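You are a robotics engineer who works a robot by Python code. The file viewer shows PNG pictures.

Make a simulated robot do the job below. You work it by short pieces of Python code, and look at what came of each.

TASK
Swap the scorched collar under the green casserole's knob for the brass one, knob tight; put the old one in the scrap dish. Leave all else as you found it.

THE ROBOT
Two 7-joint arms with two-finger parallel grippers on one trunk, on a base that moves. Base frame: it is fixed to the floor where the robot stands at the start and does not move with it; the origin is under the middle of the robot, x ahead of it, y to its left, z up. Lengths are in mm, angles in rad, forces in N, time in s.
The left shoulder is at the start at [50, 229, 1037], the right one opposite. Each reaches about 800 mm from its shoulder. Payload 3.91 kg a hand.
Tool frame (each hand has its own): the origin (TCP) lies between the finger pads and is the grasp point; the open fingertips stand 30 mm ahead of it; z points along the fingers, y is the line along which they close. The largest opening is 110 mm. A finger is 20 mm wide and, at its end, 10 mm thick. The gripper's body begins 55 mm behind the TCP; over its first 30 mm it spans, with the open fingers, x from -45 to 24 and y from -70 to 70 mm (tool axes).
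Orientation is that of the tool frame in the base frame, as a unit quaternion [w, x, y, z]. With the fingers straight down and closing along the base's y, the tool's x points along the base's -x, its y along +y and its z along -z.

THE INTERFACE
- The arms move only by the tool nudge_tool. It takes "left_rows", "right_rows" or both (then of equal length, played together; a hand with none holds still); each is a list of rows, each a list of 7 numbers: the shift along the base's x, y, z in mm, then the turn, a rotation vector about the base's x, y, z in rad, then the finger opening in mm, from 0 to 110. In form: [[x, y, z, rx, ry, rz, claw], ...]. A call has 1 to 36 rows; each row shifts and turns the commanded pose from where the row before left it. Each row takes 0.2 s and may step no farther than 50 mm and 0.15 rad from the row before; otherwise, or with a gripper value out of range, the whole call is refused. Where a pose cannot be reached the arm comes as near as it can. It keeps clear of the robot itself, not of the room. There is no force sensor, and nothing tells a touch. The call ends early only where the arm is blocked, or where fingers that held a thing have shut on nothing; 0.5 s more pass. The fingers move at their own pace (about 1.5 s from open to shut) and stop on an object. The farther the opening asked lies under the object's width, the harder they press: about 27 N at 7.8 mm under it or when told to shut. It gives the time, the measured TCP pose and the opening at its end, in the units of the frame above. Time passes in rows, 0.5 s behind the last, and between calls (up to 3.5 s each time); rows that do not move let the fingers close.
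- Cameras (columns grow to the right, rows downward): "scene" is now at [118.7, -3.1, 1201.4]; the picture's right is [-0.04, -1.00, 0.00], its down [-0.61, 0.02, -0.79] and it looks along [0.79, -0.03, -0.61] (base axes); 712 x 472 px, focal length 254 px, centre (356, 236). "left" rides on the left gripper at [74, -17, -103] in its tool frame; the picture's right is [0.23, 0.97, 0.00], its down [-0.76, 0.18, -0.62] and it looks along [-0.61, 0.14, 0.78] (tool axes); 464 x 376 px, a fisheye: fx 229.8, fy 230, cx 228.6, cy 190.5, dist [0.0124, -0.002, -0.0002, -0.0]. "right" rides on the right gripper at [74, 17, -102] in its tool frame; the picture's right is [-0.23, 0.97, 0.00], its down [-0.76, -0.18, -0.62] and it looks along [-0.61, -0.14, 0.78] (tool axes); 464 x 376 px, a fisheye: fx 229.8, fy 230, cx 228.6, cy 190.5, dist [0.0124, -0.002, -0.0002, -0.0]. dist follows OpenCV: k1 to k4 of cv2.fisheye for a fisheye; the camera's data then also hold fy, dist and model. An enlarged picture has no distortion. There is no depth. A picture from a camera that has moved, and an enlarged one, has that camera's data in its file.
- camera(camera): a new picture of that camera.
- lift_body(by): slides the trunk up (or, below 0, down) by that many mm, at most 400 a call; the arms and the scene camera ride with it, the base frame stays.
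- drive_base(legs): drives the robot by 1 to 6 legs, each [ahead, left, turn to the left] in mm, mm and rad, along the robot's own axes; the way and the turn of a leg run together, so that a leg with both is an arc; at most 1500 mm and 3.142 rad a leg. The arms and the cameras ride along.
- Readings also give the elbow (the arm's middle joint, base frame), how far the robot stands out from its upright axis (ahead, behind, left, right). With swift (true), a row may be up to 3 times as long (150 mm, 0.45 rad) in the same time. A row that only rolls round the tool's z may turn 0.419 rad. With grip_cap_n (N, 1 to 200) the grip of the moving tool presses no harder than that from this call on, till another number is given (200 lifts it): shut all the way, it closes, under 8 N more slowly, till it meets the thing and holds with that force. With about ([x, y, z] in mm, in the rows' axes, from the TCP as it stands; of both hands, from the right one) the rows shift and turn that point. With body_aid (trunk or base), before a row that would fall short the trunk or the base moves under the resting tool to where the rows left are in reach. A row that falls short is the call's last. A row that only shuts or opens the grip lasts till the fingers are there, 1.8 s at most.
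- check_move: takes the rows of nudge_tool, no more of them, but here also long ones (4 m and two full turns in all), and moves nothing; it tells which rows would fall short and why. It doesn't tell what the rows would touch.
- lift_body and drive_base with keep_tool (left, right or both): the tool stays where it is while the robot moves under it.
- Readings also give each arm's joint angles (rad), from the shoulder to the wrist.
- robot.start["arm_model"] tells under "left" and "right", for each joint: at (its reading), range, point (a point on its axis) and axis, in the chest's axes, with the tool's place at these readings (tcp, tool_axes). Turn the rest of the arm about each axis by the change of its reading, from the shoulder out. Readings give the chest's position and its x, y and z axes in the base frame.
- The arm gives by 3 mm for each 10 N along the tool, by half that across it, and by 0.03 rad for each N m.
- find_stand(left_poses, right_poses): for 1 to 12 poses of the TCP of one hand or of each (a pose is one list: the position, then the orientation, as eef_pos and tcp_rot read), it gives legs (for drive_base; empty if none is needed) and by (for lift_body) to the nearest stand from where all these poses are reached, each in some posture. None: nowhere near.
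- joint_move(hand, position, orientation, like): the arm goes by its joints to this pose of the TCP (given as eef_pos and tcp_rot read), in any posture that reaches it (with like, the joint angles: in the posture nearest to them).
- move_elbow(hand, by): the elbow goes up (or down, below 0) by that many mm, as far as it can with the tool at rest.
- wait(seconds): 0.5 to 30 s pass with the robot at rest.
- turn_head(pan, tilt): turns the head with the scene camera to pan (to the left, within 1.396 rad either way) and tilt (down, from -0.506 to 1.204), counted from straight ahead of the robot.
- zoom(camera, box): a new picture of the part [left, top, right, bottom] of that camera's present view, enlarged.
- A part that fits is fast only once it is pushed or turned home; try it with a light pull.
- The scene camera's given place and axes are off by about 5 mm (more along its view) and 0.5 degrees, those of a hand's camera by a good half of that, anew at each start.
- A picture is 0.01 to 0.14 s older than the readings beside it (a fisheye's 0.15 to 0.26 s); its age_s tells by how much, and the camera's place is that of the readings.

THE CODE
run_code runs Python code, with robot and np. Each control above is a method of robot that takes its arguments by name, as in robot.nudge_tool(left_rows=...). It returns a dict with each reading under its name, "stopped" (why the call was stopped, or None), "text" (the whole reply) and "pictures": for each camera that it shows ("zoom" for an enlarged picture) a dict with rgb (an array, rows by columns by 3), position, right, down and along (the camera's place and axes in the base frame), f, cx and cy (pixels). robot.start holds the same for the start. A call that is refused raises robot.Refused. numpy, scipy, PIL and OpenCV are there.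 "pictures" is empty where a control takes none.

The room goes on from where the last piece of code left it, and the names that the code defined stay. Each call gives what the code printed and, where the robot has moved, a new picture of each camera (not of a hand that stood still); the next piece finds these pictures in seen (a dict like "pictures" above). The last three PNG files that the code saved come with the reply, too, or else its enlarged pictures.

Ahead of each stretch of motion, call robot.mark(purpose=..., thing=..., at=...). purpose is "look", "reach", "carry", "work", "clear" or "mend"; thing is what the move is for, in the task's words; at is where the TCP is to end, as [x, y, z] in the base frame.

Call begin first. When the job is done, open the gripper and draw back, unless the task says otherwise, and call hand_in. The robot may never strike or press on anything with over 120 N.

Request:
begin()

```text
The code runs in /workdir/runs/start0.
time: 0.0
left_eef_pos: [398.6, 384.5, 1189.8]
left_tcp_rot: [0.001, -0.001, 1.0, 0.0]
left_width: 110.0
left_joint angles: [-0.25, 2.407, 0.578, 1.285, 2.332, -1.922, 0.215]
left_elbow: [126.1, 430.4, 1261.7]
right_eef_pos: [352.3, -20.4, 1189.0]
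right_tcp_rot: [0.0, 0.0, 1.0, 0.0]
right_width: 109.7
right_joint angles: [2.283, 0.22, -1.368, 1.347, -0.908, 2.011, -1.784]
right_elbow: [279.0, -276.2, 1242.9]
trunk travel left (down, up): [-257.0, 246.0]
robot x, y, heading: [-0.1, -1.5, -0.004]
stands out: [444.0, 295.0, 500.0, 343.0]
chest position: [-0.1, -1.5, 1037.3]
chest axes: [[1.0, 0.0, 0.0], [0.0, 1.0, 0.0], [0.0, 0.0, 1.0]]
head pan, tilt: [-0.035, 0.654]
at 0 s; pictures: scene, right, left
```

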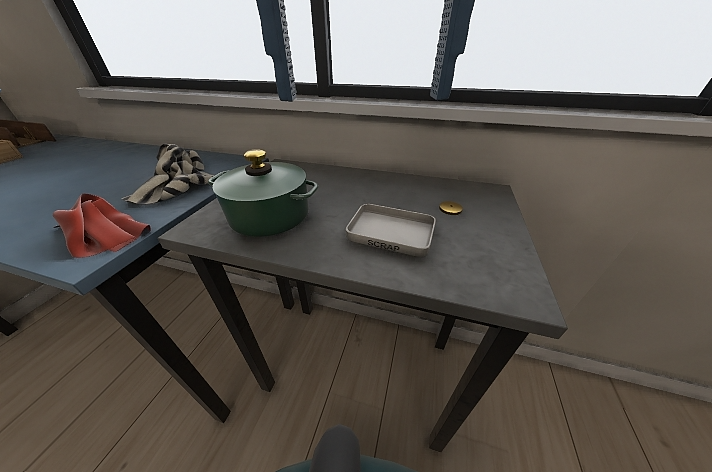

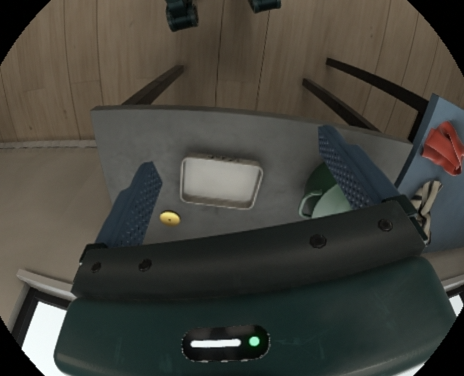

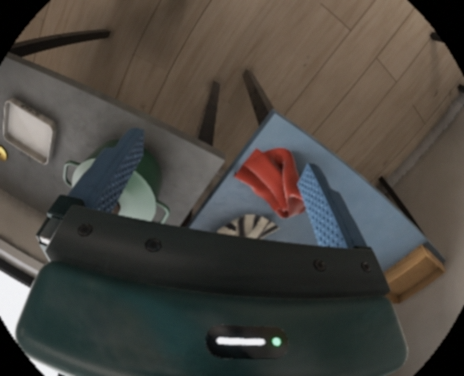

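```python
print(robot.start.keys())
print(robot.start['arm_model'])
for k,p in robot.start['pictures'].items():
    print(k,{a:b for a,b in p.items() if a!='rgb'})
z1=robot.zoom(camera='scene',box=[200,130,330,245])
z2=robot.zoom(camera='scene',box=[228,140,288,185])
z3=robot.zoom(camera='scene',box=[420,185,480,230])
print(z1['text'])
```

```text
dict_keys(['stopped', 'text', 'time', 'left_eef_pos', 'left_tcp_rot', 'left_width', 'left_joint angles', 'left_elbow', 'right_eef_pos', 'right_tcp_rot', 'right_width', 'right_joint angles', 'right_elbow', 'trunk travel left (down, up)', 'robot x, y, heading', 'stands out', 'chest position', 'chest axes', 'head pan, tilt', 'pictures', 'arm_model'])
{'left': {'at': [-0.24941, 2.40733, 0.57753, 1.28456, 2.33228, -1.92213, 0.21433], 'range': [[-1.15192, 2.96706], [-0.40143, 2.56563], [-2.56563, 2.56563], [0.03491, 2.51327], [-2.86234, 2.86234], [-2.00713, 2.00713], [-3.00197, 3.00197]], 'point': [[50.0, 164.6, 0.0], [50.0, 229.0, 0.0], [67.0, 291.3, 66.9], [124.8, 428.6, 225.9], [211.3, 424.6, 272.0], [398.4, 383.9, 342.4], [398.4, 383.9, 287.4]], 'axis': [[0.0, -1.0, 0.0], [0.9691, 0.0, -0.2468], [-0.1832, -0.6701, -0.7193], [0.3906, 0.6219, -0.6788], [-0.9172, 0.1996, -0.3449], [-0.2123, -0.9772, -0.0008], [-0.001, -0.0007, 1.0]], 'slides': [False, False, False, False, False, False, False], 'tcp': [398.6, 384.0, 152.4], 'tool_axes': [[-1.0, -0.0004, -0.001], [-0.0004, 1.0, 0.0007], [0.001, 0.0007, -1.0]]}, 'right': {'at': [2.28202, 0.21974, -1.36764, 1.34792, -0.90792, 2.00992, -1.7846], 'range': [[-1.15192, 2.96706], [-0.40143, 2.56563], [-2.56563, 2.56563], [0.03491, 2.51327], [-2.86234, 2.86234], [-2.00713, 2.00713], [-3.00197, 3.00197]], 'point': [[50.0, -164.6, 0.0], [50.0, -229.0, 0.0], [118.8, -249.3, 59.3], [279.8, -277.4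, 203.4], [312.6, -201.1, 255.4], [351.9, -20.7, 342.2], [351.9, -20.7, 287.2]], 'axis': [[0.0, -1.0, 0.0], [0.6528, 0.0, -0.7575], [0.7393, -0.2179, 0.6371], [-0.6727, -0.1969, 0.7132], [0.1927, 0.8841, 0.4258], [-0.9771, 0.2129, 0.0], [0.0001, 0.0007, -1.0]], 'slides': [False, False, False, False, False, False, False], 'tcp': [351.9, -20.6, 152.2], 'tool_axes': [[-1.0, 0.0008, -0.0001], [0.0008, 1.0, 0.0007], [0.0001, 0.0007, -1.0]]}}
scene {'position': array([ 118.7,   -3.1, 1201.4]), 'right': array([-0.035 , -0.9994,  0.    ]), 'down': array([-0.6081,  0.0213, -0.7936]), 'along': array([ 0.7931, -0.0278, -0.6085]), 'f': 253.8, 'cx': 356.0, 'cy': 236.0, 'age_s': 0.055}
right {'position': array([ 277.8,   -4. , 1291.8]), 'right': array([0.2276, 0.9738, 0.0019]), 'down': array([ 0.7616, -0.1792,  0.6229]), 'along': array([ 0.6069, -0.1403, -0.7824]), 'f': 229.8, 'cx': 228.6, 'cy': 190.5, 'fy': 230.0, 'dist': array([ 0.0124, -0.002 , -0.0002, -0.    ]), 'model': 'fisheye', 'age_s': 0.215}
left {'position': array([ 325.2,  365.9, 1290.9]), 'right': array([-2.267e-01,  9.739e-01,  8.000e-04]), 'down': array([0.7613, 0.1767, 0.6237]), 'along': array([ 0.6074,  0.1421, -0.7816]), 'f': 229.8, 'cx': 228.6, 'cy': 190.5, 'fy': 230.0, 'dist': array([ 0.0124, -0.002 , -0.0002, -0.    ]), 'model': 'fisheye', 'age_s': 0.205}
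4.10 times; it has an f, cx and cy of its own
at 0 s; pictures: 002_zoom.png, 003_zoom.png, 004_zoom.png
```

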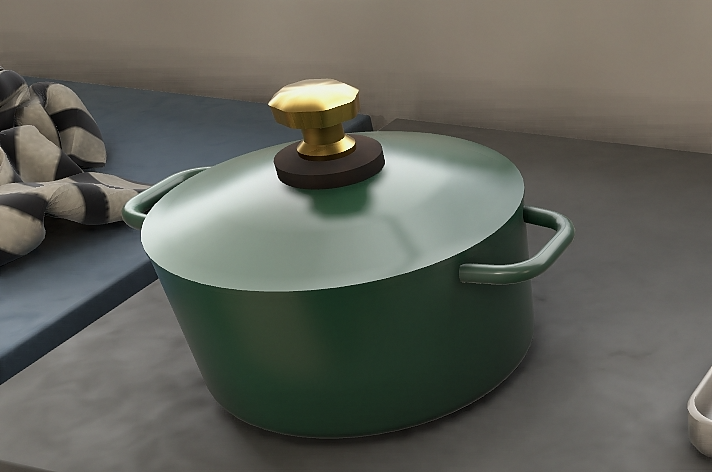

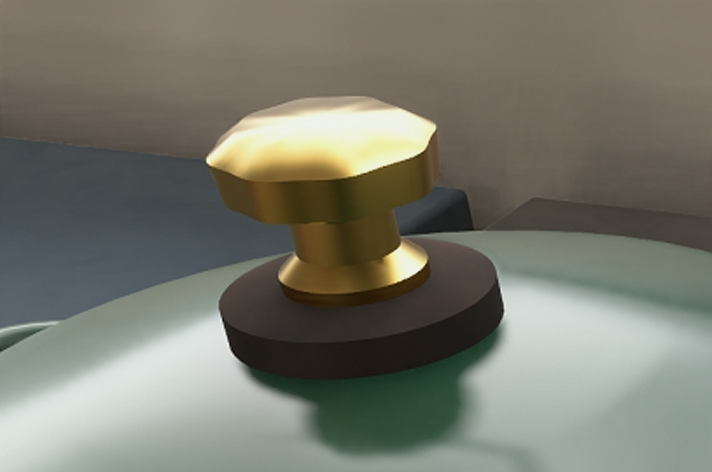

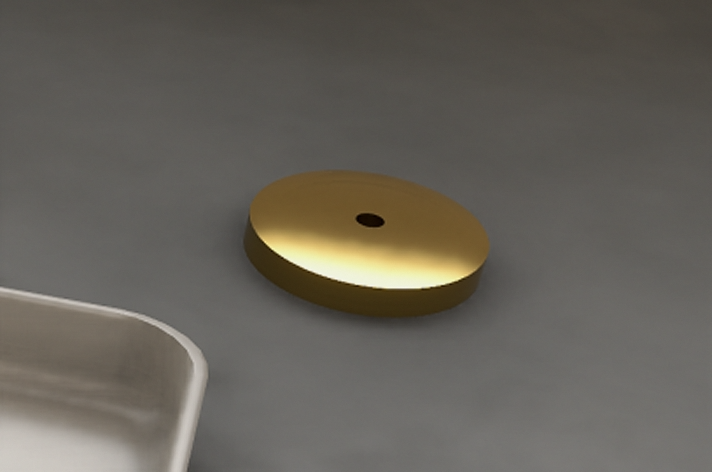

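```python
import cv2
from PIL import Image
from scipy.spatial.transform import Rotation as Rot
def ray(p,u,v):
    if p.get('model')=='fisheye':
        K=np.array([[p['f'],0,p['cx']],[0,p['fy'],p['cy']],[0,0,1.]])
        x,y=cv2.fisheye.undistortPoints(np.array([[[u,v]]],float),K,np.array(p['dist'],float))[0,0]
    else:
        x=(u-p['cx'])/p['f']; y=(v-p['cy'])/p.get('fy',p['f'])
    d=x*np.array(p['right'])+y*np.array(p['down'])+np.array(p['along'])
    return np.array(p['position'],float), d/np.linalg.norm(d)
def proj(p,P):
    P=np.atleast_2d(np.array(P,float))-np.array(p['position'])
    M=np.array([p['right'],p['down'],p['along']]).T
    c=P@np.linalg.inv(M).T
    if p.get('model')=='fisheye':
        r=np.hypot(c[:,0],c[:,1]); th=np.arctan2(r,c[:,2]); k=p['dist']
        td=th*(1+k[0]*th**2+k[1]*th**4+k[2]*th**6+k[3]*th**8)
        return np.c_[p['cx']+p['f']*td*c[:,0]/r, p['cy']+p['fy']*td*c[:,1]/r]
    return np.c_[p['cx']+p['f']*c[:,0]/c[:,2], p['cy']+p.get('fy',p['f'])*c[:,1]/c[:,2]]
def tri(rays):
    A=np.zeros((3,3));b=np.zeros(3)
    for o,d in rays:
        M=np.eye(3)-np.outer(d,d);A+=M;b+=M@o
    X=np.linalg.solve(A,b)
    return X,[float(np.linalg.norm(np.cross(X-o,d))) for o,d in rays]
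def onz(p,u,v,z):
    o,d=ray(p,u,v); return o+d*(z-o[2])/d[2]
def Z(cam,box): return robot.zoom(camera=cam,box=box)['pictures']['zoom']
def info(p): print({a:b for a,b in p.items() if a!='rgb'})
S0=robot.start['pictures']
zs_pot=z1['pictures']['zoom'];zs_knob=z2['pictures']['zoom'];zs_brass=z3['pictures']['zoom']
zr_a=Z('right',[150,140,280,240]); info(zr_a)
zl_a=Z('left',[50,130,190,240]); info(zl_a)
zr_b=Z('right',[280,140,380,230]); info(zr_b)
info(zs_brass)
```

```text
{'position': array([ 277.8,   -4. , 1291.8]), 'right': array([0.2276, 0.9738, 0.0019]), 'down': array([ 0.7616, -0.1792,  0.6229]), 'along': array([ 0.6069, -0.1403, -0.7824]), 'f': 783.1, 'cx': 282.7, 'cy': 233.8, 'age_s': 0.215}
{'position': array([ 325.2,  365.9, 1290.9]), 'right': array([-2.267e-01,  9.739e-01,  8.000e-04]), 'down': array([0.7613, 0.1767, 0.6237]), 'along': array([ 0.6074,  0.1421, -0.7816]), 'f': 556.1, 'cx': 558.2, 'cy': 249.8, 'age_s': 0.205}
{'position': array([ 277.8,   -4. , 1291.8]), 'right': array([0.2276, 0.9738, 0.0019]), 'down': array([ 0.7616, -0.1792,  0.6229]), 'along': array([ 0.6069, -0.1403, -0.7824]), 'f': 833.3, 'cx': -189.6, 'cy': 256.2, 'age_s': 0.215}
{'position': array([ 118.7,   -3.1, 1201.4]), 'right': array([-0.035 , -0.9994,  0.    ]), 'down': array([-0.6081,  0.0213, -0.7936]), 'along': array([ 0.7931, -0.0278, -0.6085]), 'f': 2662.2, 'cx': -630.0, 'cy': 534.9, 'age_s': 0.055}
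at 0 s; pictures: 005_zoom.png, 006_zoom.png, 007_zoom.png
```

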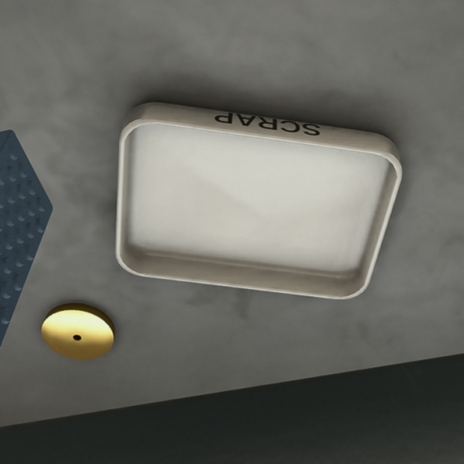

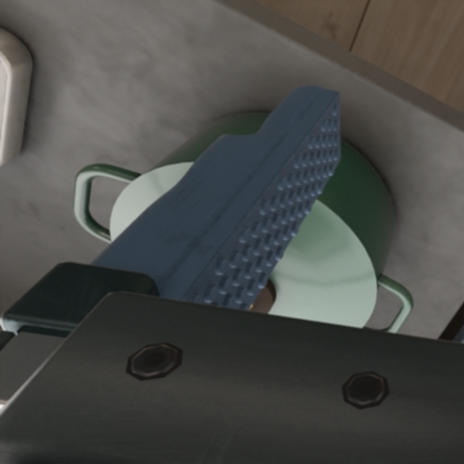

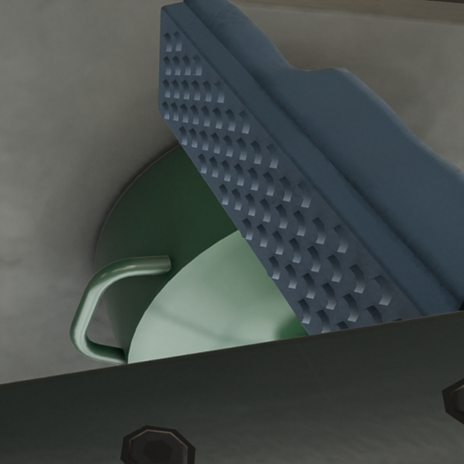

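```python
print('brass hole',tri([ray(zs_brass,370,220),ray(zr_a,77.5,338)]))
print('table near right corner',tri([ray(S0['scene'],567,328),ray(S0['right'],91,110)]))
print('table near left corner',tri([ray(S0['scene'],159,238),ray(S0['left'],225,160),ray(S0['right'],412,145)]))
print('handle near foot',tri([ray(zs_pot,461,273),ray(zr_b,170,264)]))
zs_dish=Z('scene',[335,190,450,266])
zl_b=Z('left',[0,90,70,175])
zs_tab=Z('scene',[150,140,330,270])
```

```text
brass hole (array([ 672.30419961, -262.97804321,  866.28563782]), [3.6834913654498576, 3.6834913654498918])
table near right corner (array([ 330.26943322, -328.52847107,  852.86954237]), [4.336888365843693, 4.336888365843647])
table near left corner (array([579.23805974, 418.46341581, 855.59603505]), [1.129445214179339, 2.1902098777312338, 1.1752251971790795])
handle near foot (array([598.71281137, 119.73897062, 942.07968885]), [1.620140293162657, 1.620140293162698])
at 0 s; pictures: 008_zoom.png, 009_zoom.png, 010_zoom.png
```

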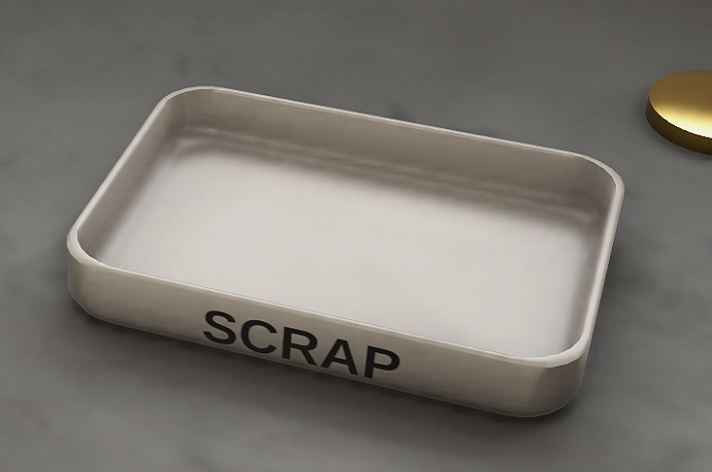

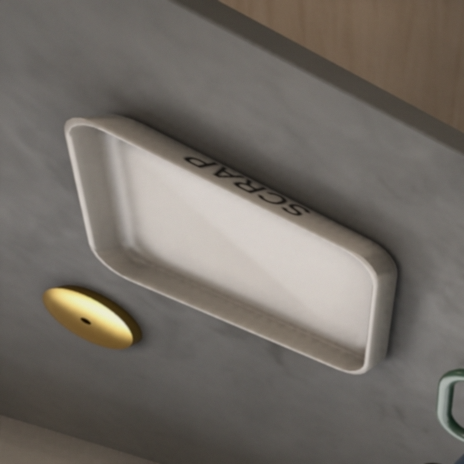

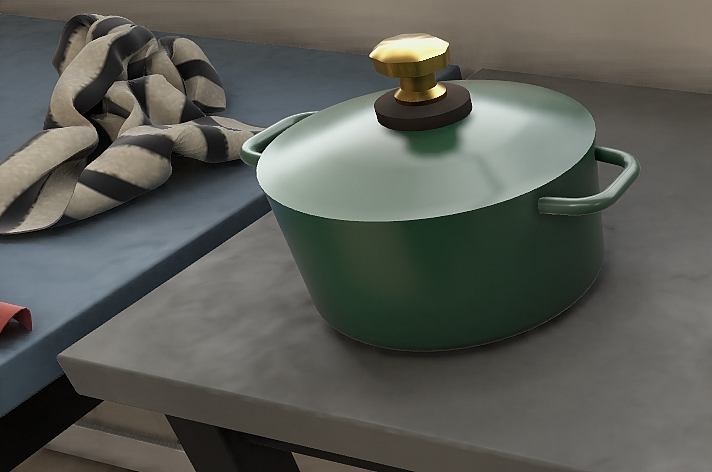

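```python
print('brass hole',tri([ray(zs_brass,370,220),ray(zr_a,77.5,338),ray(zl_b,85.5,321)]))
print('brass hole hands',tri([ray(zr_a,77.5,338),ray(zl_b,85.5,321)]))
print('brass hole s+l',tri([ray(zs_brass,370,220),ray(zl_b,85.5,321)]))
from scipy.optimize import least_squares
def fitcirc(obs,x0,fixz=None,fixr=None):
    def res(x):
        z=x[2] if fixz is None else fixz
        r=x[3] if fixr is None else fixr
        out=[]
        for p,pts in obs:
            for u,v in pts:
                P=onz(p,u,v,z); out.append(np.hypot(P[0]-x[0],P[1]-x[1])-r)
        return out
    s=least_squares(res,x0); return s.x.round(1),np.round(s.fun,1)
lid_s=[(141,236),(160,265),(200,283),(280,292),(360,283),(430,263),(490,233),(524,188),(500,156),(450,137),(400,131),(250,151),(190,179),(155,207)]
lid_l=[(110,222),(120,192),(150,171),(190,162),(325,206),(355,236),(377,285),(366,321)]
lid_r=[(128,358),(140,322),(170,280),(205,252),(238,231)]
print('lid',fitcirc([(zs_pot,lid_s),(zl_a,lid_l),(zr_b,lid_r)],[650,220,950,100]))
print('lid hands',fitcirc([(zl_a,lid_l),(zr_b,lid_r)],[650,220,950,100]))
base_s=[(215,398),(250,425),(320,438),(400,428),(470,403),(520,365)]
print('base',fitcirc([(zs_pot,base_s)],[650,220,855,100],fixz=855))
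br_s=[(250,212),(270,183),(330,169),(400,179),(460,209),(489,250),(470,278),(410,289),(340,280),(280,252)]
print('brass',fitcirc([(zs_brass,br_s)],[670,-260,865,25],fixz=864))
for u,v in [(200,88),(615,170),(570,364),(72,250)]: print(onz(zs_dish,u,v,880))
for u,v in [(159,238),(567,328),(511,185),(277,159)]: print(onz(S0['scene'],u,v,855))
```

```text
brass hole (array([ 672.07335005, -262.8601181 ,  867.1217397 ]), [3.508940544021308, 3.9237146885272947, 1.0473052333269035])
brass hole hands (array([ 667.8996129 , -255.83871496,  872.18340402]), [0.959659225343249, 0.9596592253432904])
brass hole s+l (array([ 675.36643906, -268.1684652 ,  864.87593001]), [0.22487586826395484, 0.22487586826394745])
lid (array([661.7, 193.2, 954.6,  99.2]), array([ 1.1,  1.6,  2.5,  3.2,  1.8,  0. , -0.1,  1.2, -0.6,  0.2,  1.4,
        1.8, -1.3, -0.8,  0.8,  0.7, -0.8, -1.4, -2.3, -2.4, -0.6, -0.9,
       -1.6, -1.6, -0.6, -1.1, -0.4]))
lid hands (array([661.3, 192.7, 956. ,  98.6]), array([ 0.2,  0.5, -0.5, -0.5, -0.6, -0.7,  0.9,  0. , -0.8, -0.6,  0.7,
        0.3,  1. ]))
base (array([672.8, 196.9, 855. ,  97. ]), array([-0.5,  0.4,  0.7, -0.7, -0.3,  0.4]))
brass (array([ 673.7, -267.5, -260.4,   28.1]), array([ 0. ,  0.3,  0.7, -0. , -1.2,  0.1,  0.9,  0.2, -0.1, -0.8]))
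[667.02721241 -50.47803179 880.        ]
[ 601.81629537 -200.45034558  880.        ]
[ 492.05663068 -155.12250657  880.        ]
[558.49915785   1.58377425 880.        ]
[578.20199944 418.43981243 855.        ]
[ 328.80845142 -332.0175968   855.        ]
[ 808.30687686 -498.69774574  855.        ]
[1049.84610476  257.6623511   855.        ]
at 0 s; pictures: none, as the robot has not moved
```

```python
print('lid scene only',fitcirc([(zs_pot,lid_s)],[650,220,950,100],fixr=99))
ax=np.array([664,194.])
def onaxis(p,u,v,ax):
    o,d=ray(p,u,v); t=((ax-o[:2])@d[:2])/(d[:2]@d[:2]); return o+t*d
col_top=[(219,305),(235,333),(300,346),(380,340),(450,320),(496,283),(485,254),(440,239),(260,267)]
for z in (974,977,980,983): print('collar top',z,fitcirc([(zs_knob,col_top)],[660,195,z,28],fixz=z))
kn_top=[(206,161),(250,180),(332,180),(412,157),(437,125)]
for z in (1010,1013,1016): print('knob edge',z,fitcirc([(zs_knob,kn_top)],[660,195,z,22],fixz=z),[onz(zs_knob,u,v,z)[:2].round(1) for u,v in kn_top])
P=onz(zs_knob,332,180,1013); print(P,onaxis(zs_knob,337,222,P[:2]))
P=onz(zs_knob,380,340,980); print(P,onaxis(zs_knob,386,374,P[:2]))
zs_h=Z('scene',[280,165,330,210])
zr_h=Z('right',[290,180,335,225])
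zl_h=Z('left',[52,150,97,195])
```

```text
lid scene only (array([655.6, 191.3, 957.1, 100. ]), array([ 0. ,  0.2,  1. ,  1.7,  0.3, -1.3, -1.1,  0.6, -0.9,  0.1,  1.3,
        1.5, -1.9, -1.7]))
collar top 974 (array([677.8, 199. , 974. ,  29.4]), array([-0.5,  0.6,  0.5, -0. , -0.3, -0.7,  0.2,  0.9, -0.6]))
collar top 977 (array([670.5, 196.4, 974.7,  29. ]), array([-0.5,  0.6,  0.5, -0. , -0.3, -0.7,  0.1,  0.9, -0.6]))
collar top 980 (array([663.1, 193.7, 970.7,  28.6]), array([-0.5,  0.6,  0.5, -0. , -0.3, -0.7,  0.1,  0.9, -0.6]))
collar top 983 (array([655.7, 191. , 992.5,  28.2]), array([-0.5,  0.6,  0.5, -0. , -0.3, -0.6,  0.1,  0.9, -0.6]))
knob edge 1010 (array([ 667. ,  195.4, 1019.2,   22.8]), array([-0. , -0.1,  0.3, -0.3,  0.1])) [array([656.8, 215.8]), array([645.8, 203.8]), array([645.2, 187.5]), array([657.6, 174.9]), array([676.4, 174.5])]
knob edge 1013 (array([ 658.4,  192.3, 1017.8,   22.5]), array([-0. , -0.1,  0.3, -0.3,  0.1])) [array([648.4, 212.4]), array([637.5, 200.5]), array([637. , 184.5]), array([649.2, 172.1]), array([667.6, 171.7])]
knob edge 1016 (array([ 649.8,  189.2, 1013.6,   22.1]), array([-0. , -0.1,  0.3, -0.3,  0.1])) [array([639.9, 209. ]), array([629.3, 197.3]), array([628.7, 181.5]), array([640.7, 169.3]), array([658.9, 168.9])]
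[ 636.95890493  184.50353899 1013.        ] [ 636.62859498  185.4110559  1004.70024394]
[636.74322889 182.6523396  980.        ] [636.5988235  183.05408946 972.71460326]
at 0 s; pictures: 011_zoom.png, 012_zoom.png, 013_zoom.png
```

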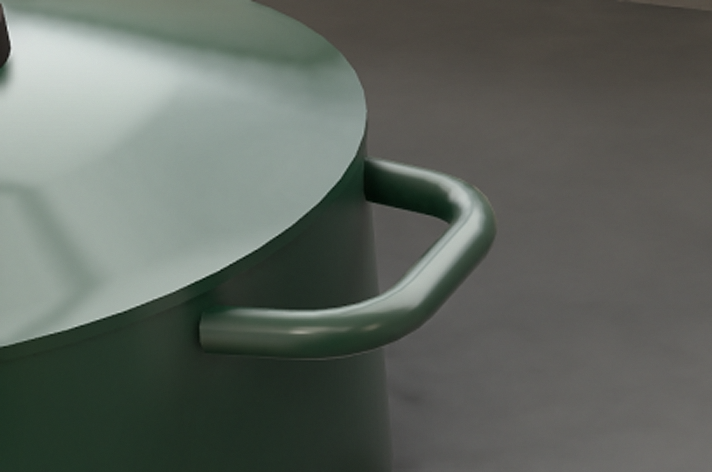

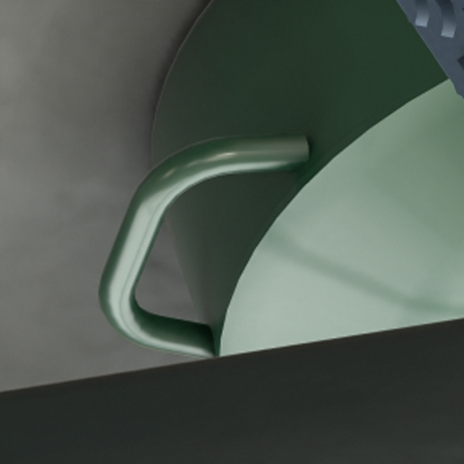

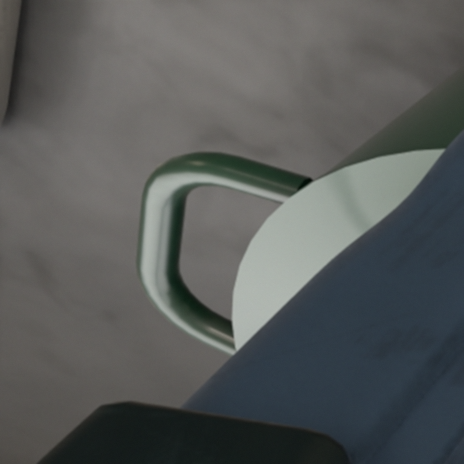

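```python
print(tri([ray(zr_h,307,150),ray(zl_h,300,190),ray(zs_h,202,332)]))
print(tri([ray(zr_h,307,150),ray(zl_h,300,190)]))
for z in (942,946):
    print(z)
    print([onz(zr_h,u,v,z)[:2].round() for u,v in [(307,150),(220,155),(165,185),(135,235),(117,292),(145,330),(212,342)]])
    print([onz(zl_h,u,v,z)[:2].round() for u,v in [(300,190),(215,168),(168,180),(160,225),(160,275),(185,315),(232,338)]])
    print([onz(zs_h,u,v,z)[:2].round() for u,v in [(202,332),(320,334),(395,312),(435,268),(473,222),(440,194),(368,180)]])
am=robot.start['arm_model']
for h in ('left','right'):
    P=np.array(am[h]['point']); print(np.linalg.norm(P[3]-P[1]),np.linalg.norm(P[5]-P[3]))
```

```text
(array([597.05625573, 118.92665136, 944.25266462]), [1.599626243508177, 1.838769761524887, 1.8652022081293675])
(array([595.72078039, 119.7142255 , 946.98352534]), [0.9792244571363559, 0.9792244571365564])
942
[array([599., 121.]), array([596.,  99.]), array([603.,  85.]), array([619.,  77.]), array([640.,  71.]), array([657.,  79.]), array([666.,  97.])]
[array([601., 116.]), array([599.,  94.]), array([606.,  80.]), array([623.,  73.]), array([642.,  68.]), array([657.,  71.]), array([663.,  83.])]
[array([598., 118.]), array([596.,  95.]), array([605.,  81.]), array([624.,  75.]), array([645.,  68.]), array([659.,  77.]), array([666.,  94.])]
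946
[array([595., 120.]), array([592.,  98.]), array([599.,  84.]), array([615.,  76.]), array([635.,  71.]), array([652.,  78.]), array([662.,  96.])]
[array([598., 118.]), array([595.,  97.]), array([603.,  83.]), array([620.,  76.]), array([639.,  71.]), array([653.,  74.]), array([659.,  86.])]
[array([590., 117.]), array([589.,  93.]), array([597.,  79.]), array([616.,  73.]), array([637.,  67.]), array([650.,  76.]), array([658.,  92.])]
310.5897776811079 300.71132336511704
310.68015707476394 300.59730537714404
at 0 s; pictures: none, as the robot has not moved
```

```python
Rdown=np.diag([-1.,1,-1])
def Rz(a): return Rot.from_rotvec([0,0,a]).as_matrix()
def q_of(R): x,y,z,w=Rot.from_matrix(R).as_quat(); return [float(w),float(x),float(y),float(z)]
def R_of(q): return Rot.from_quat([q[1],q[2],q[3],q[0]]).as_matrix()
def fk(h,q,chest,cax=np.eye(3)):
    m=am[h]; R=np.eye(3); t=np.zeros(3); pts=[]
    for i in range(7):
        a=np.array(m['axis'][i]);a=a/np.linalg.norm(a);p=np.array(m['point'][i])
        pts.append(R@p+t)
        Ri=Rot.from_rotvec(a*(q[i]-m['at'][i])).as_matrix()
        t=t+R@(p-Ri@p); R=R@Ri
    C=np.array(cax).T
    return chest+C@(R@np.array(m['tcp'])+t), C@R@np.array(m['tool_axes']).T, [chest+C@p for p in pts]
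def ik(h,P,R,chest,q0):
    rg=np.array(am[h]['range'])
    def res(q):
        p,r,_=fk(h,q,chest)
        return np.r_[p-P,300*Rot.from_matrix(r@R.T).as_rotvec(),1.0*(q-q0)[:6]]
    s=least_squares(res,np.clip(q0,rg[:,0]+.02,rg[:,1]-.02),bounds=(rg[:,0]+.01,rg[:,1]-.01))
    return s.x,np.linalg.norm(s.fun[:6]),fk(h,s.x,chest)[2][3]
hd=np.array([41,118,0.]);hd/=np.linalg.norm(hd)   # from the handle toward the pot axis
yaw_h=np.arctan2(hd[1],hd[0])
def Rhandle(tilt): return Rz(yaw_h)@Rot.from_rotvec([0,-tilt,0]).as_matrix()@Rdown
print(yaw_h,Rhandle(0.9).round(2))
print(robot.find_stand(left_poses=[[661,193,1025]+q_of(Rdown)],right_poses=[[661,193,1005]+q_of(Rdown),[671,-262,887]+q_of(Rdown),[615,62,955]+q_of(Rhandle(0.9))])['text'])
for chest in ([180,140,1037],[180,140,1137],[180,140,1200]):
    chest=np.array(chest,float); print(chest)
    q,e,el=ik('left',np.array([661,193,1025]),Rdown,chest,np.array(am['left']['at'])); print('L',q.round(2),round(e,1),el.round())
    q=np.array(am['right']['at'])
    for P,R in [([615,62,955],Rhandle(0.9)),([661,193,1005],Rz(0.8)@Rdown),([578,-100,892],Rz(0.5)@Rdown),([671,-262,887],Rz(0.3)@Rdown)]:
        q,e,el=ik('right',np.array(P),R,chest,q); print('R',q.round(2),round(e,1),el.round())
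for u,v in [(224,420),(268,390),(437,450),(340,455),(275,471)]: print(onz(S0['scene'],u,v,0).round())
print(onz(S0['scene'],82,288,855))
```

```text
1.2363882205642025 [[-0.2  -0.94  0.26]
 [-0.59  0.33  0.74]
 [-0.78  0.   -0.62]]
legs: [[225.0, 150.0, 0.0]]
by: 100.0
[ 180.  140. 1037.]
L [-1.14  2.56  1.53  1.68  1.94 -1.6   1.12] 71.5 [ 475.  524. 1148.]
R [ 1.83  0.96 -1.75  2.21 -1.57  0.62 -2.99] 35.8 [ 419. -331. 1084.]
R [ 2.01 -0.01 -1.71  1.12 -1.12  1.64 -2.83] 0.0 [ 512.  -66. 1165.]
R [ 1.97  1.01 -1.89  2.05 -1.38  1.49 -2.64] 0.0 [ 400. -341. 1101.]
R [ 1.61  1.11 -1.5   1.53 -1.57  1.67 -2.99] 11.8 [ 386. -358. 1045.]
[ 180.  140. 1137.]
L [-1.14  2.56  1.29  1.78  1.9  -1.35  1.13] 67.4 [ 477.  524. 1244.]
R [ 2.17  0.69 -2.56  2.08 -2.76 -0.11 -1.85] 0.1 [ 443. -277. 1263.]
R [ 1.92  0.   -1.89  1.25 -1.14  1.4  -2.79] 0.0 [ 524.  -71. 1237.]
R [ 1.93  0.93 -2.2   2.04 -1.53  1.18 -2.61] 0.0 [ 419. -328. 1196.]
R [ 1.59  1.1  -1.79  1.52 -1.57  1.37 -2.99] 11.1 [ 389. -356. 1136.]
[ 180.  140. 1200.]
L [-1.14  2.56  1.13  1.84  1.86 -1.17  1.13] 76.4 [ 477.  525. 1304.]
R [ 1.98  0.65 -2.56  2.02 -1.85 -0.12 -2.87] 0.1 [ 469. -269. 1285.]
R [ 1.94 -0.07 -2.13  1.27 -1.01  1.18 -2.83] 0.0 [ 522.  -52. 1300.]
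R [ 2.    0.72 -2.56  1.98 -1.51  0.82 -2.57] 0.0 [ 456. -285. 1285.]
R [ 1.54  1.04 -1.93  1.46 -1.57  1.19 -2.99] 11.8 [ 402. -347. 1188.]
[495. 512.   0.]
[600. 362.  -0.]
[ 372. -312.    0.]
[370.  47.   0.]
[334. 275.   0.]
[435.98869654 471.06513562 855.        ]
at 0 s; pictures: scene
```

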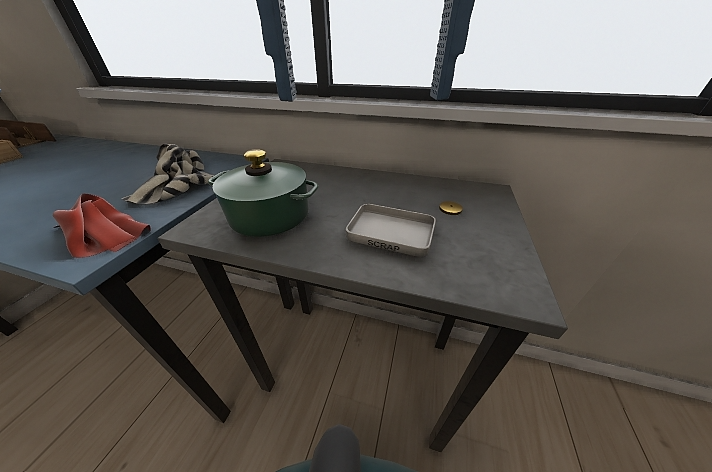

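```python
def ikm(h,P,R,chest,head,q0,free7=True):
    rg=np.array(am[h]['range']); cax=Rz(head).T
    def res(q):
        p,r,_=fk(h,q,chest,cax)
        m=np.minimum(q-rg[:,0],rg[:,1]-q)[:6]
        return np.r_[p-P,300*Rot.from_matrix(r@R.T).as_rotvec(),5*np.maximum(0,0.5-m),0.3*(q-q0)[:6]]
    s=least_squares(res,q0,max_nfev=60)
    q=s.x; m=np.minimum(q-rg[:,0],rg[:,1]-q)[:6].min()
    return q,np.linalg.norm(s.fun[:6]),m,fk(h,q,chest,cax)[2][3]
pot=np.array([661,193.])
for head,X,Y,zc in [(-0.1,430,150,1137),(-0.1,430,170,1137),(-0.1,450,180,1137),(-0.25,430,170,1137),(0,440,175,1137),(0,440,175,1190)]:
    b=pot-(Rz(head)@[X,Y,0])[:2]; chest=np.r_[b,zc]
    print(head,X,Y,zc,b.round(),'edge gap',round(417-b@[.949,-.316]))
    for P in ([661,193,1025],[661,193,1090]):
        q,e,m,el=ikm('left',np.array(P),Rdown,chest,head,np.array(am['left']['at'])); print(' L',q.round(2),round(e,1),round(m,2),el.round())
    q=np.array(am['right']['at'])
    for P,R in [([615,62,955],Rhandle(0.7)),([661,193,1005],Rz(0.5)@Rdown),([578,-100,892],Rz(0.)@Rdown),([671,-262,887],Rz(0.)@Rdown)]:
        q,e,m,el=ikm('right',np.array(P),R,chest,head,q); print(' R',q.round(2),round(e,1),round(m,2),el.round())
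a=Z('right',[130,0,330,110]); a=Z('scene',[250,380,430,472])
```

```text
-0.1 430 150 1137 [218.  87.] edge gap 237
 L [-0.91  2.54  0.99  1.86  2.05 -1.28  1.13] 0.1 0.02 [ 522.  448. 1292.]
 L [-0.84  2.53  1.09  1.79  2.13 -1.45  1.1 ] 0.0 0.03 [ 510.  452. 1306.]
 R [ 1.44  0.64 -1.55  2.08 -1.77  0.88 -3.01] 0.0 0.44 [ 485. -340. 1103.]
 R [ 1.79 -0.24 -1.66  1.11 -1.32  1.54 -2.41] 0.0 0.16 [ 543.  -83. 1199.]
 R [ 1.7   0.75 -1.91  2.09 -1.61  1.31 -1.91] 0.0 0.42 [ 463. -366. 1161.]
 R [ 1.68  0.94 -1.91  1.64 -1.52  1.31 -2.56] 0.0 0.65 [ 417. -404. 1152.]
-0.1 430 170 1137 [216.  67.] edge gap 233
 L [-0.89  2.49  0.96  1.88  2.04 -1.29  1.09] 0.0 0.07 [ 511.  443. 1290.]
 L [-0.83  2.48  1.07  1.8   2.12 -1.46  1.06] 0.0 0.09 [ 500.  446. 1303.]
 R [ 1.44  0.57 -1.55  2.05 -1.81  0.89 -2.97] 0.0 0.47 [ 495. -344. 1101.]
 R [ 1.79 -0.31 -1.66  1.   -1.31  1.55 -2.44] 0.1 0.09 [ 536.  -80. 1197.]
 R [ 1.7   0.68 -1.91  2.07 -1.6   1.3  -1.86] 0.0 0.44 [ 475. -371. 1163.]
 R [ 1.69  0.9  -1.92  1.65 -1.52  1.31 -2.51] 0.0 0.64 [ 425. -417. 1154.]
-0.1 450 180 1137 [195.  59.] edge gap 250
 L [-0.9   2.5   0.94  1.8   2.05 -1.3   1.02] 0.1 0.07 [ 494.  432. 1288.]
 L [-0.84  2.49  1.05  1.72  2.12 -1.47  0.99] 0.0 0.07 [ 483.  435. 1301.]
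 R [ 1.45  0.53 -1.55  1.95 -1.76  0.87 -3.03] 0.0 0.56 [ 483. -340. 1103.]
 R [ 1.78 -0.39 -1.68  0.82 -1.31  1.56 -2.54] 0.1 0.01 [ 508.  -66. 1192.]
 R [ 1.7   0.63 -1.91  1.98 -1.58  1.29 -1.9 ] 0.0 0.53 [ 465. -366. 1165.]
 R [ 1.68  0.83 -1.92  1.56 -1.49  1.3  -2.53] 0.0 0.65 [ 422. -411. 1155.]
-0.25 430 170 1137 [202. 135.] edge gap 268
 L [-0.89  2.49  0.96  1.88  2.04 -1.29  1.24] 0.0 0.07 [ 550.  462. 1290.]
 L [-0.83  2.48  1.07  1.8   2.12 -1.46  1.21] 0.0 0.09 [ 539.  467. 1303.]
 R [ 1.46  0.56 -1.55  1.91 -1.56  0.87 -3.33] 0.0 0.6 [ 420. -311. 1106.]
 R [ 1.79 -0.31 -1.66  1.   -1.31  1.55 -2.59] 0.1 0.09 [ 496.  -58. 1197.]
 R [ 1.69  0.65 -1.9   1.9  -1.56  1.3  -2.16] 0.0 0.61 [ 401. -330. 1162.]
 R [ 1.64  0.7  -1.88  1.31 -1.45  1.33 -2.8 ] 0.0 0.68 [ 390. -341. 1148.]
0 440 175 1137 [221.  18.] edge gap 213
 L [-0.89  2.5   0.95  1.84  2.05 -1.29  0.96] 0.1 0.07 [ 479.  421. 1289.]
 L [-0.84  2.49  1.06  1.76  2.12 -1.46  0.93] 0.0 0.08 [ 468.  422. 1302.]
 R [ 1.44  0.54 -1.55  2.08 -1.94  0.92 -2.76] 0.0 0.44 [ 545. -353. 1100.]
 R [ 1.78 -0.35 -1.67  0.92 -1.31  1.56 -2.39] 0.1 0.05 [ 550.  -86. 1194.]
 R [ 1.71  0.65 -1.91  2.13 -1.62  1.29 -1.68] 0.0 0.38 [ 527. -384. 1165.]
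 R [ 1.71  0.98 -1.95  1.81 -1.56  1.3  -2.33] 0.0 0.62 [ 458. -459. 1156.]
0 440 175 1190 [221.  18.] edge gap 213
 L [-0.96  2.52  0.87  1.87  1.98 -1.16  0.99] 0.1 0.04 [ 493.  415. 1328.]
 L [-0.88  2.49  0.97  1.83  2.06 -1.32  0.95] 0.0 0.07 [ 476.  421. 1344.]
 R [ 1.31  0.53 -1.6   2.04 -2.08  0.86 -2.77] 0.0 0.47 [ 539. -351. 1119.]
 R [ 1.62 -0.34 -1.63  0.94 -1.49  1.54 -2.36] 0.1 0.06 [ 556.  -89. 1204.]
 R [ 1.52  0.65 -1.89  2.08 -1.79  1.29 -1.68] 0.0 0.43 [ 529. -383. 1169.]
 R [ 1.52  0.97 -1.86  1.76 -1.67  1.25 -2.32] 0.0 0.7 [ 462. -455. 1174.]
at 0 s; pictures: 016_zoom.png, 017_zoom.png
```

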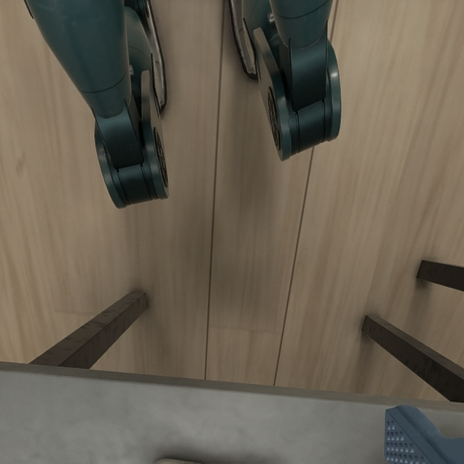

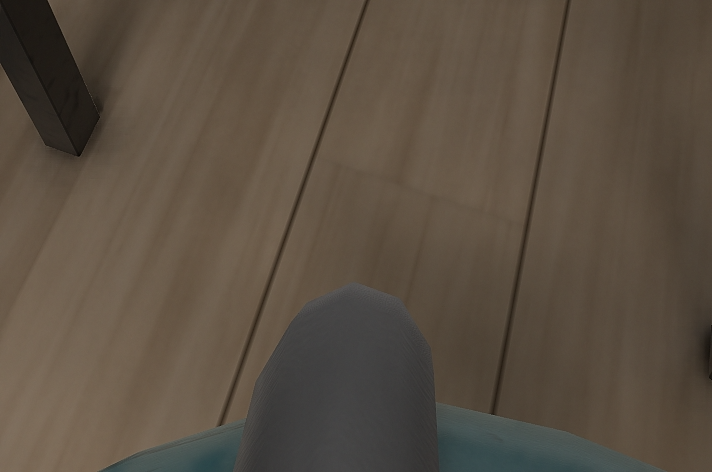

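```python
def Rhandle(tilt): return Rz(yaw_h)@Rot.from_rotvec([0,-tilt,0]).as_matrix()@Rz(np.pi)@Rdown
print(Rhandle(0.9).round(2))
for head,X,Y,zc in [(-0.15,425,168,1037),(-0.15,425,168,1090),(-0.2,410,168,1037)]:
    b=pot-(Rz(head)@[X,Y,0])[:2]; chest=np.r_[b,zc]
    print(head,X,Y,zc,b.round(),'edge gap',round(417-b@[.949,-.316]))
    for P in ([661,193,1020],[661,193,1090],[690,400,1100]):
        q,e,m,el=ikm('left',np.array(P),Rdown,chest,head,np.array(am['left']['at'])); print(' L',q.round(2),round(e,1),round(m,2),el.round())
    q=np.array(am['right']['at']); q[6]=0
    for P,R in [([615,62,955],Rhandle(0.85)),([661,193,1005],Rz(-2.4)@Rdown),([661,193,1045],Rz(-2.4)@Rdown),([578,-100,892],Rz(-2.4)@Rdown),([671,-262,887],Rz(-2.4)@Rdown)]:
        q,e,m,el=ikm('right',np.array(P),R,chest,head,q); print(' R',q.round(2),round(e,1),round(m,2),el.round())
```

```text
[[ 0.2   0.94  0.26]
 [ 0.59 -0.33  0.74]
 [ 0.78 -0.   -0.62]]
-0.15 425 168 1037 [216.  90.] edge gap 241
 L [-0.79  2.48  1.11  1.77  2.16 -1.53  1.11] 0.0 0.08 [ 512.  454. 1211.]
 L [-0.7   2.54  1.15  1.61  2.26 -1.68  1.04] 0.1 0.03 [ 498.  442. 1235.]
 L [-0.35  2.29  0.6   1.5   2.23 -1.73  0.47] 0.0 0.28 [ 421.  520. 1230.]
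 R [ 1.55  0.64 -1.4   2.06 -1.55  0.87  0.05] 0.0 0.45 [ 463. -351. 1035.]
 R [ 2.08 -0.35 -1.75  0.88 -0.98  1.61  0.31] 0.1 0.05 [ 497.  -58. 1172.]
 R [ 2.18 -0.39 -1.82  0.77 -0.84  1.67  0.23] 0.1 0.01 [ 480.  -44. 1193.]
 R [ 2.13  0.64 -2.07  2.04 -1.22  1.26  0.35] 0.0 0.47 [ 428. -346. 1167.]
 R [ 2.    0.83 -2.07  1.58 -1.28  1.41 -0.24] 0.0 0.5 [ 402. -389. 1121.]
-0.15 425 168 1090 [216.  90.] edge gap 241
 L [-0.84  2.48  1.03  1.85  2.1  -1.4   1.14] 0.0 0.09 [ 520.  455. 1252.]
 L [-0.77  2.49  1.12  1.74  2.19 -1.57  1.09] 0.0 0.07 [ 509.  452. 1270.]
 L [-0.4   2.2   0.59  1.63  2.15 -1.63  0.53] 0.0 0.37 [ 424.  537. 1260.]
 R [ 1.44  0.65 -1.46  2.07 -1.68  0.8   0.04] 0.0 0.44 [ 459. -352. 1059.]
 R [ 1.93 -0.31 -1.7   0.99 -1.16  1.57  0.39] 0.1 0.09 [ 516.  -71. 1188.]
 R [ 2.04 -0.34 -1.74  0.91 -1.02  1.59  0.33] 0.1 0.06 [ 502.  -62. 1217.]
 R [ 1.97  0.65 -2.06  2.05 -1.39  1.22  0.41] 0.0 0.46 [ 444. -350. 1182.]
 R [ 1.88  0.83 -2.07  1.59 -1.36  1.31 -0.22] 0.0 0.5 [ 409. -391. 1149.]
-0.2 410 168 1037 [226. 110.] edge gap 237
 L [-0.78  2.46  1.13  1.83  2.17 -1.53  1.19] 0.0 0.11 [ 535.  466. 1211.]
 L [-0.68  2.51  1.17  1.67  2.27 -1.68  1.13] 0.1 0.06 [ 521.  455. 1235.]
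 L [-0.23  2.26  0.51  1.6   2.25 -1.72  0.54] 0.0 0.29 [ 430.  539. 1232.]
 R [ 1.55  0.65 -1.4   2.07 -1.5   0.87 -0.02] 0.0 0.44 [ 448. -345. 1035.]
 R [ 2.09 -0.32 -1.73  0.97 -0.98  1.59  0.31] 0.1 0.08 [ 499.  -60. 1177.]
 R [ 2.2  -0.36 -1.79  0.86 -0.84  1.64  0.23] 0.1 0.04 [ 482.  -46. 1200.]
 R [ 2.13  0.64 -2.07  2.04 -1.23  1.26  0.29] 0.0 0.47 [ 415. -338. 1166.]
 R [ 1.99  0.8  -2.07  1.55 -1.27  1.4  -0.29] 0.0 0.5 [ 395. -373. 1122.]
at 0 s; pictures: none, as the robot has not moved
```

```python
robot.mark(purpose='reach',thing="the casserole's knob",at=[693,411,1260])
r=robot.drive_base(legs=[[214,135,-0.196]]); print(r['text'])
P1=r['pictures']
if not r['stopped']:
    r=robot.lift_body(by=70)
    robot.mark(purpose='look',thing="the casserole's knob",at=list(r['left_eef_pos']))
    r=robot.turn_head(pan=0.2,tilt=0.75); print(r['text'])
```

```text
time: 2.2
left_eef_pos: [700.7, 409.4, 1189.3]
left_tcp_rot: [0.0, 0.104, 0.995, 0.0]
left_width: 110.0
left_joint angles: [-0.25, 2.407, 0.578, 1.285, 2.332, -1.922, 0.215]
left_elbow: [441.0, 510.7, 1262.5]
right_eef_pos: [572.9, 22.8, 1189.7]
right_tcp_rot: [0.0, 0.105, 0.995, 0.0]
right_width: 109.7
right_joint angles: [2.283, 0.22, -1.368, 1.347, -0.908, 2.011, -1.784]
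right_elbow: [448.1, -215.2, 1240.1]
trunk travel left (down, up): [-257.0, 246.0]
robot x, y, heading: [233.9, 118.8, -0.206]
stands out: [444.0, 295.0, 500.0, 343.0]
chest position: [232.4, 115.8, 1037.5]
chest axes: [[0.9784, -0.2067, -0.0002], [0.2067, 0.9784, -0.0001], [0.0002, 0.0001, 1.0]]
head pan, tilt: [-0.035, 0.654]
time: 4.8
left_eef_pos: [701.7, 408.6, 1259.3]
left_tcp_rot: [0.0, 0.104, 0.995, 0.0]
left_width: 110.0
left_joint angles: [-0.25, 2.405, 0.581, 1.286, 2.33, -1.922, 0.216]
left_elbow: [440.3, 509.4, 1335.1]
right_eef_pos: [572.4, 22.8, 1260.1]
right_tcp_rot: [0.0, 0.105, 0.995, 0.0]
right_width: 109.7
right_joint angles: [2.281, 0.22, -1.367, 1.349, -0.909, 2.009, -1.784]
right_elbow: [448.9, -214.6, 1313.0]
trunk travel left (down, up): [-327.0, 176.0]
robot x, y, heading: [234.4, 119.0, -0.206]
stands out: [444.0, 295.0, 500.0, 343.0]
chest position: [230.8, 115.3, 1107.4]
chest axes: [[0.9784, -0.2069, 0.0], [0.2069, 0.9784, 0.0], [0.0, 0.0, 1.0]]
head pan, tilt: [0.201, 0.749]
at 5 s; pictures: scene, right, left
```

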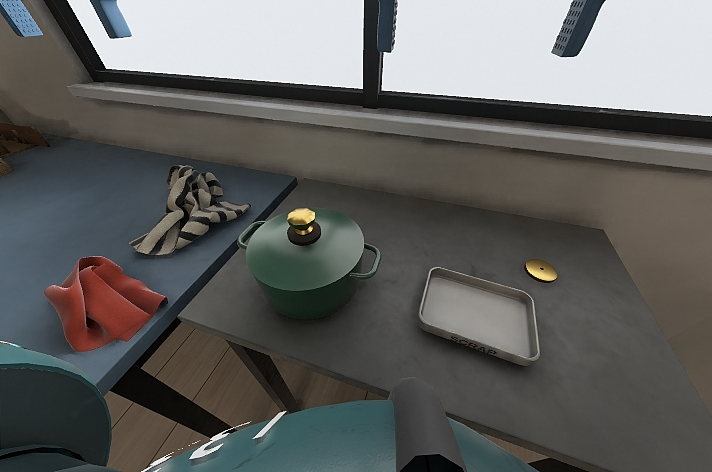

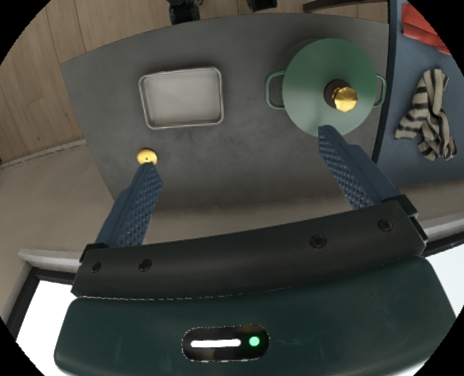

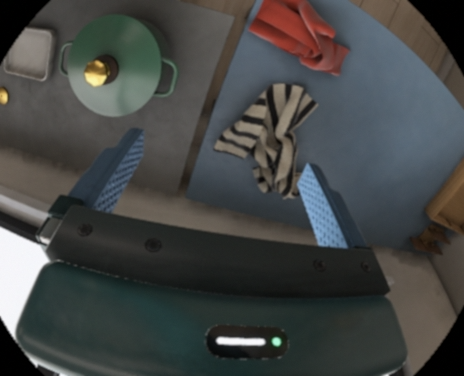

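```python
S1=dict(seen); st=r; st1=r
def Zat(cam,P,half,pic=None):
    p=pic or seen[cam]; u,v=proj(p,P)[0]; H,W=p['rgb'].shape[:2]
    hw=half*(1.5 if cam=='scene' else 1)
    return Z(cam,[int(max(0,u-hw)),int(max(0,v-half)),int(min(W,u+hw)),int(min(H,v+half))])
k1s=Zat('scene',[661,193,995],26); k1r=Zat('right',[661,193,995],26); k1l=Zat('left',[661,193,995],26)
for p in (k1s,k1r,k1l): info(p)
```

```text
{'position': array([ 346.2,  109.2, 1263.5]), 'right': array([-0.0072, -1.    ,  0.    ]), 'down': array([-0.681 ,  0.0049, -0.7323]), 'along': array([ 0.7323, -0.0053, -0.681 ]), 'f': 2303.8, 'cx': 837.1, 'cy': 335.8, 'age_s': 0.042}
{'position': array([ 503.4,   54.9, 1362.4]), 'right': array([0.4235, 0.9059, 0.001 ]), 'down': array([ 0.708 , -0.3316,  0.6235]), 'along': array([ 0.5651, -0.2633, -0.7818]), 'f': 1290.1, 'cx': -518.9, 'cy': 883.5, 'age_s': 0.202}
{'position': array([ 625. ,  407.1, 1361.5]), 'right': array([-2.070e-02,  9.998e-01,  6.000e-04]), 'down': array([0.7806, 0.0158, 0.6248]), 'along': array([ 0.6246,  0.0134, -0.7808]), 'f': 1027.0, 'cx': 993.8, 'cy': 958.2, 'age_s': 0.225}
at 5 s; pictures: 022_zoom.png, 023_zoom.png, 024_zoom.png
```

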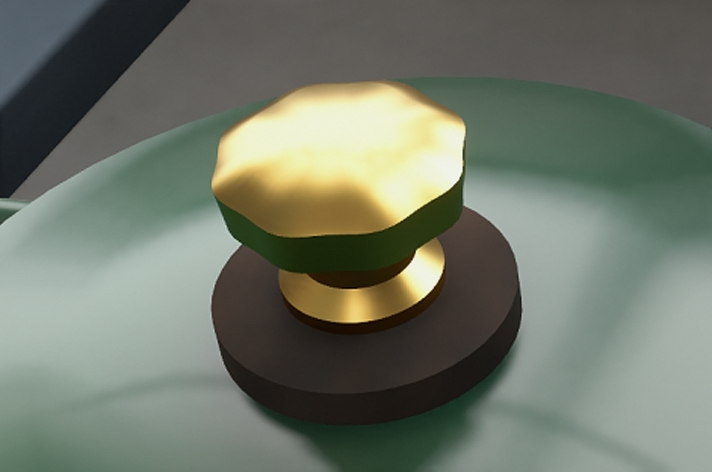

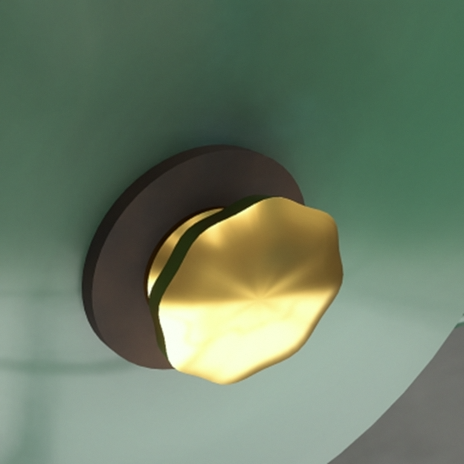

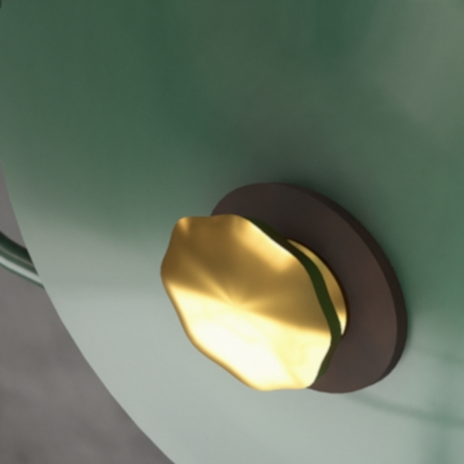

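```python
b1s=Zat('scene',[671,-262,865],20,S1['scene']); b1r=Zat('right',[671,-262,865],20,S1['right']); b1l=Zat('left',[671,-262,865],16,S1['left'])
```

```text
at 5 s; pictures: 025_zoom.png, 026_zoom.png, 027_zoom.png
```

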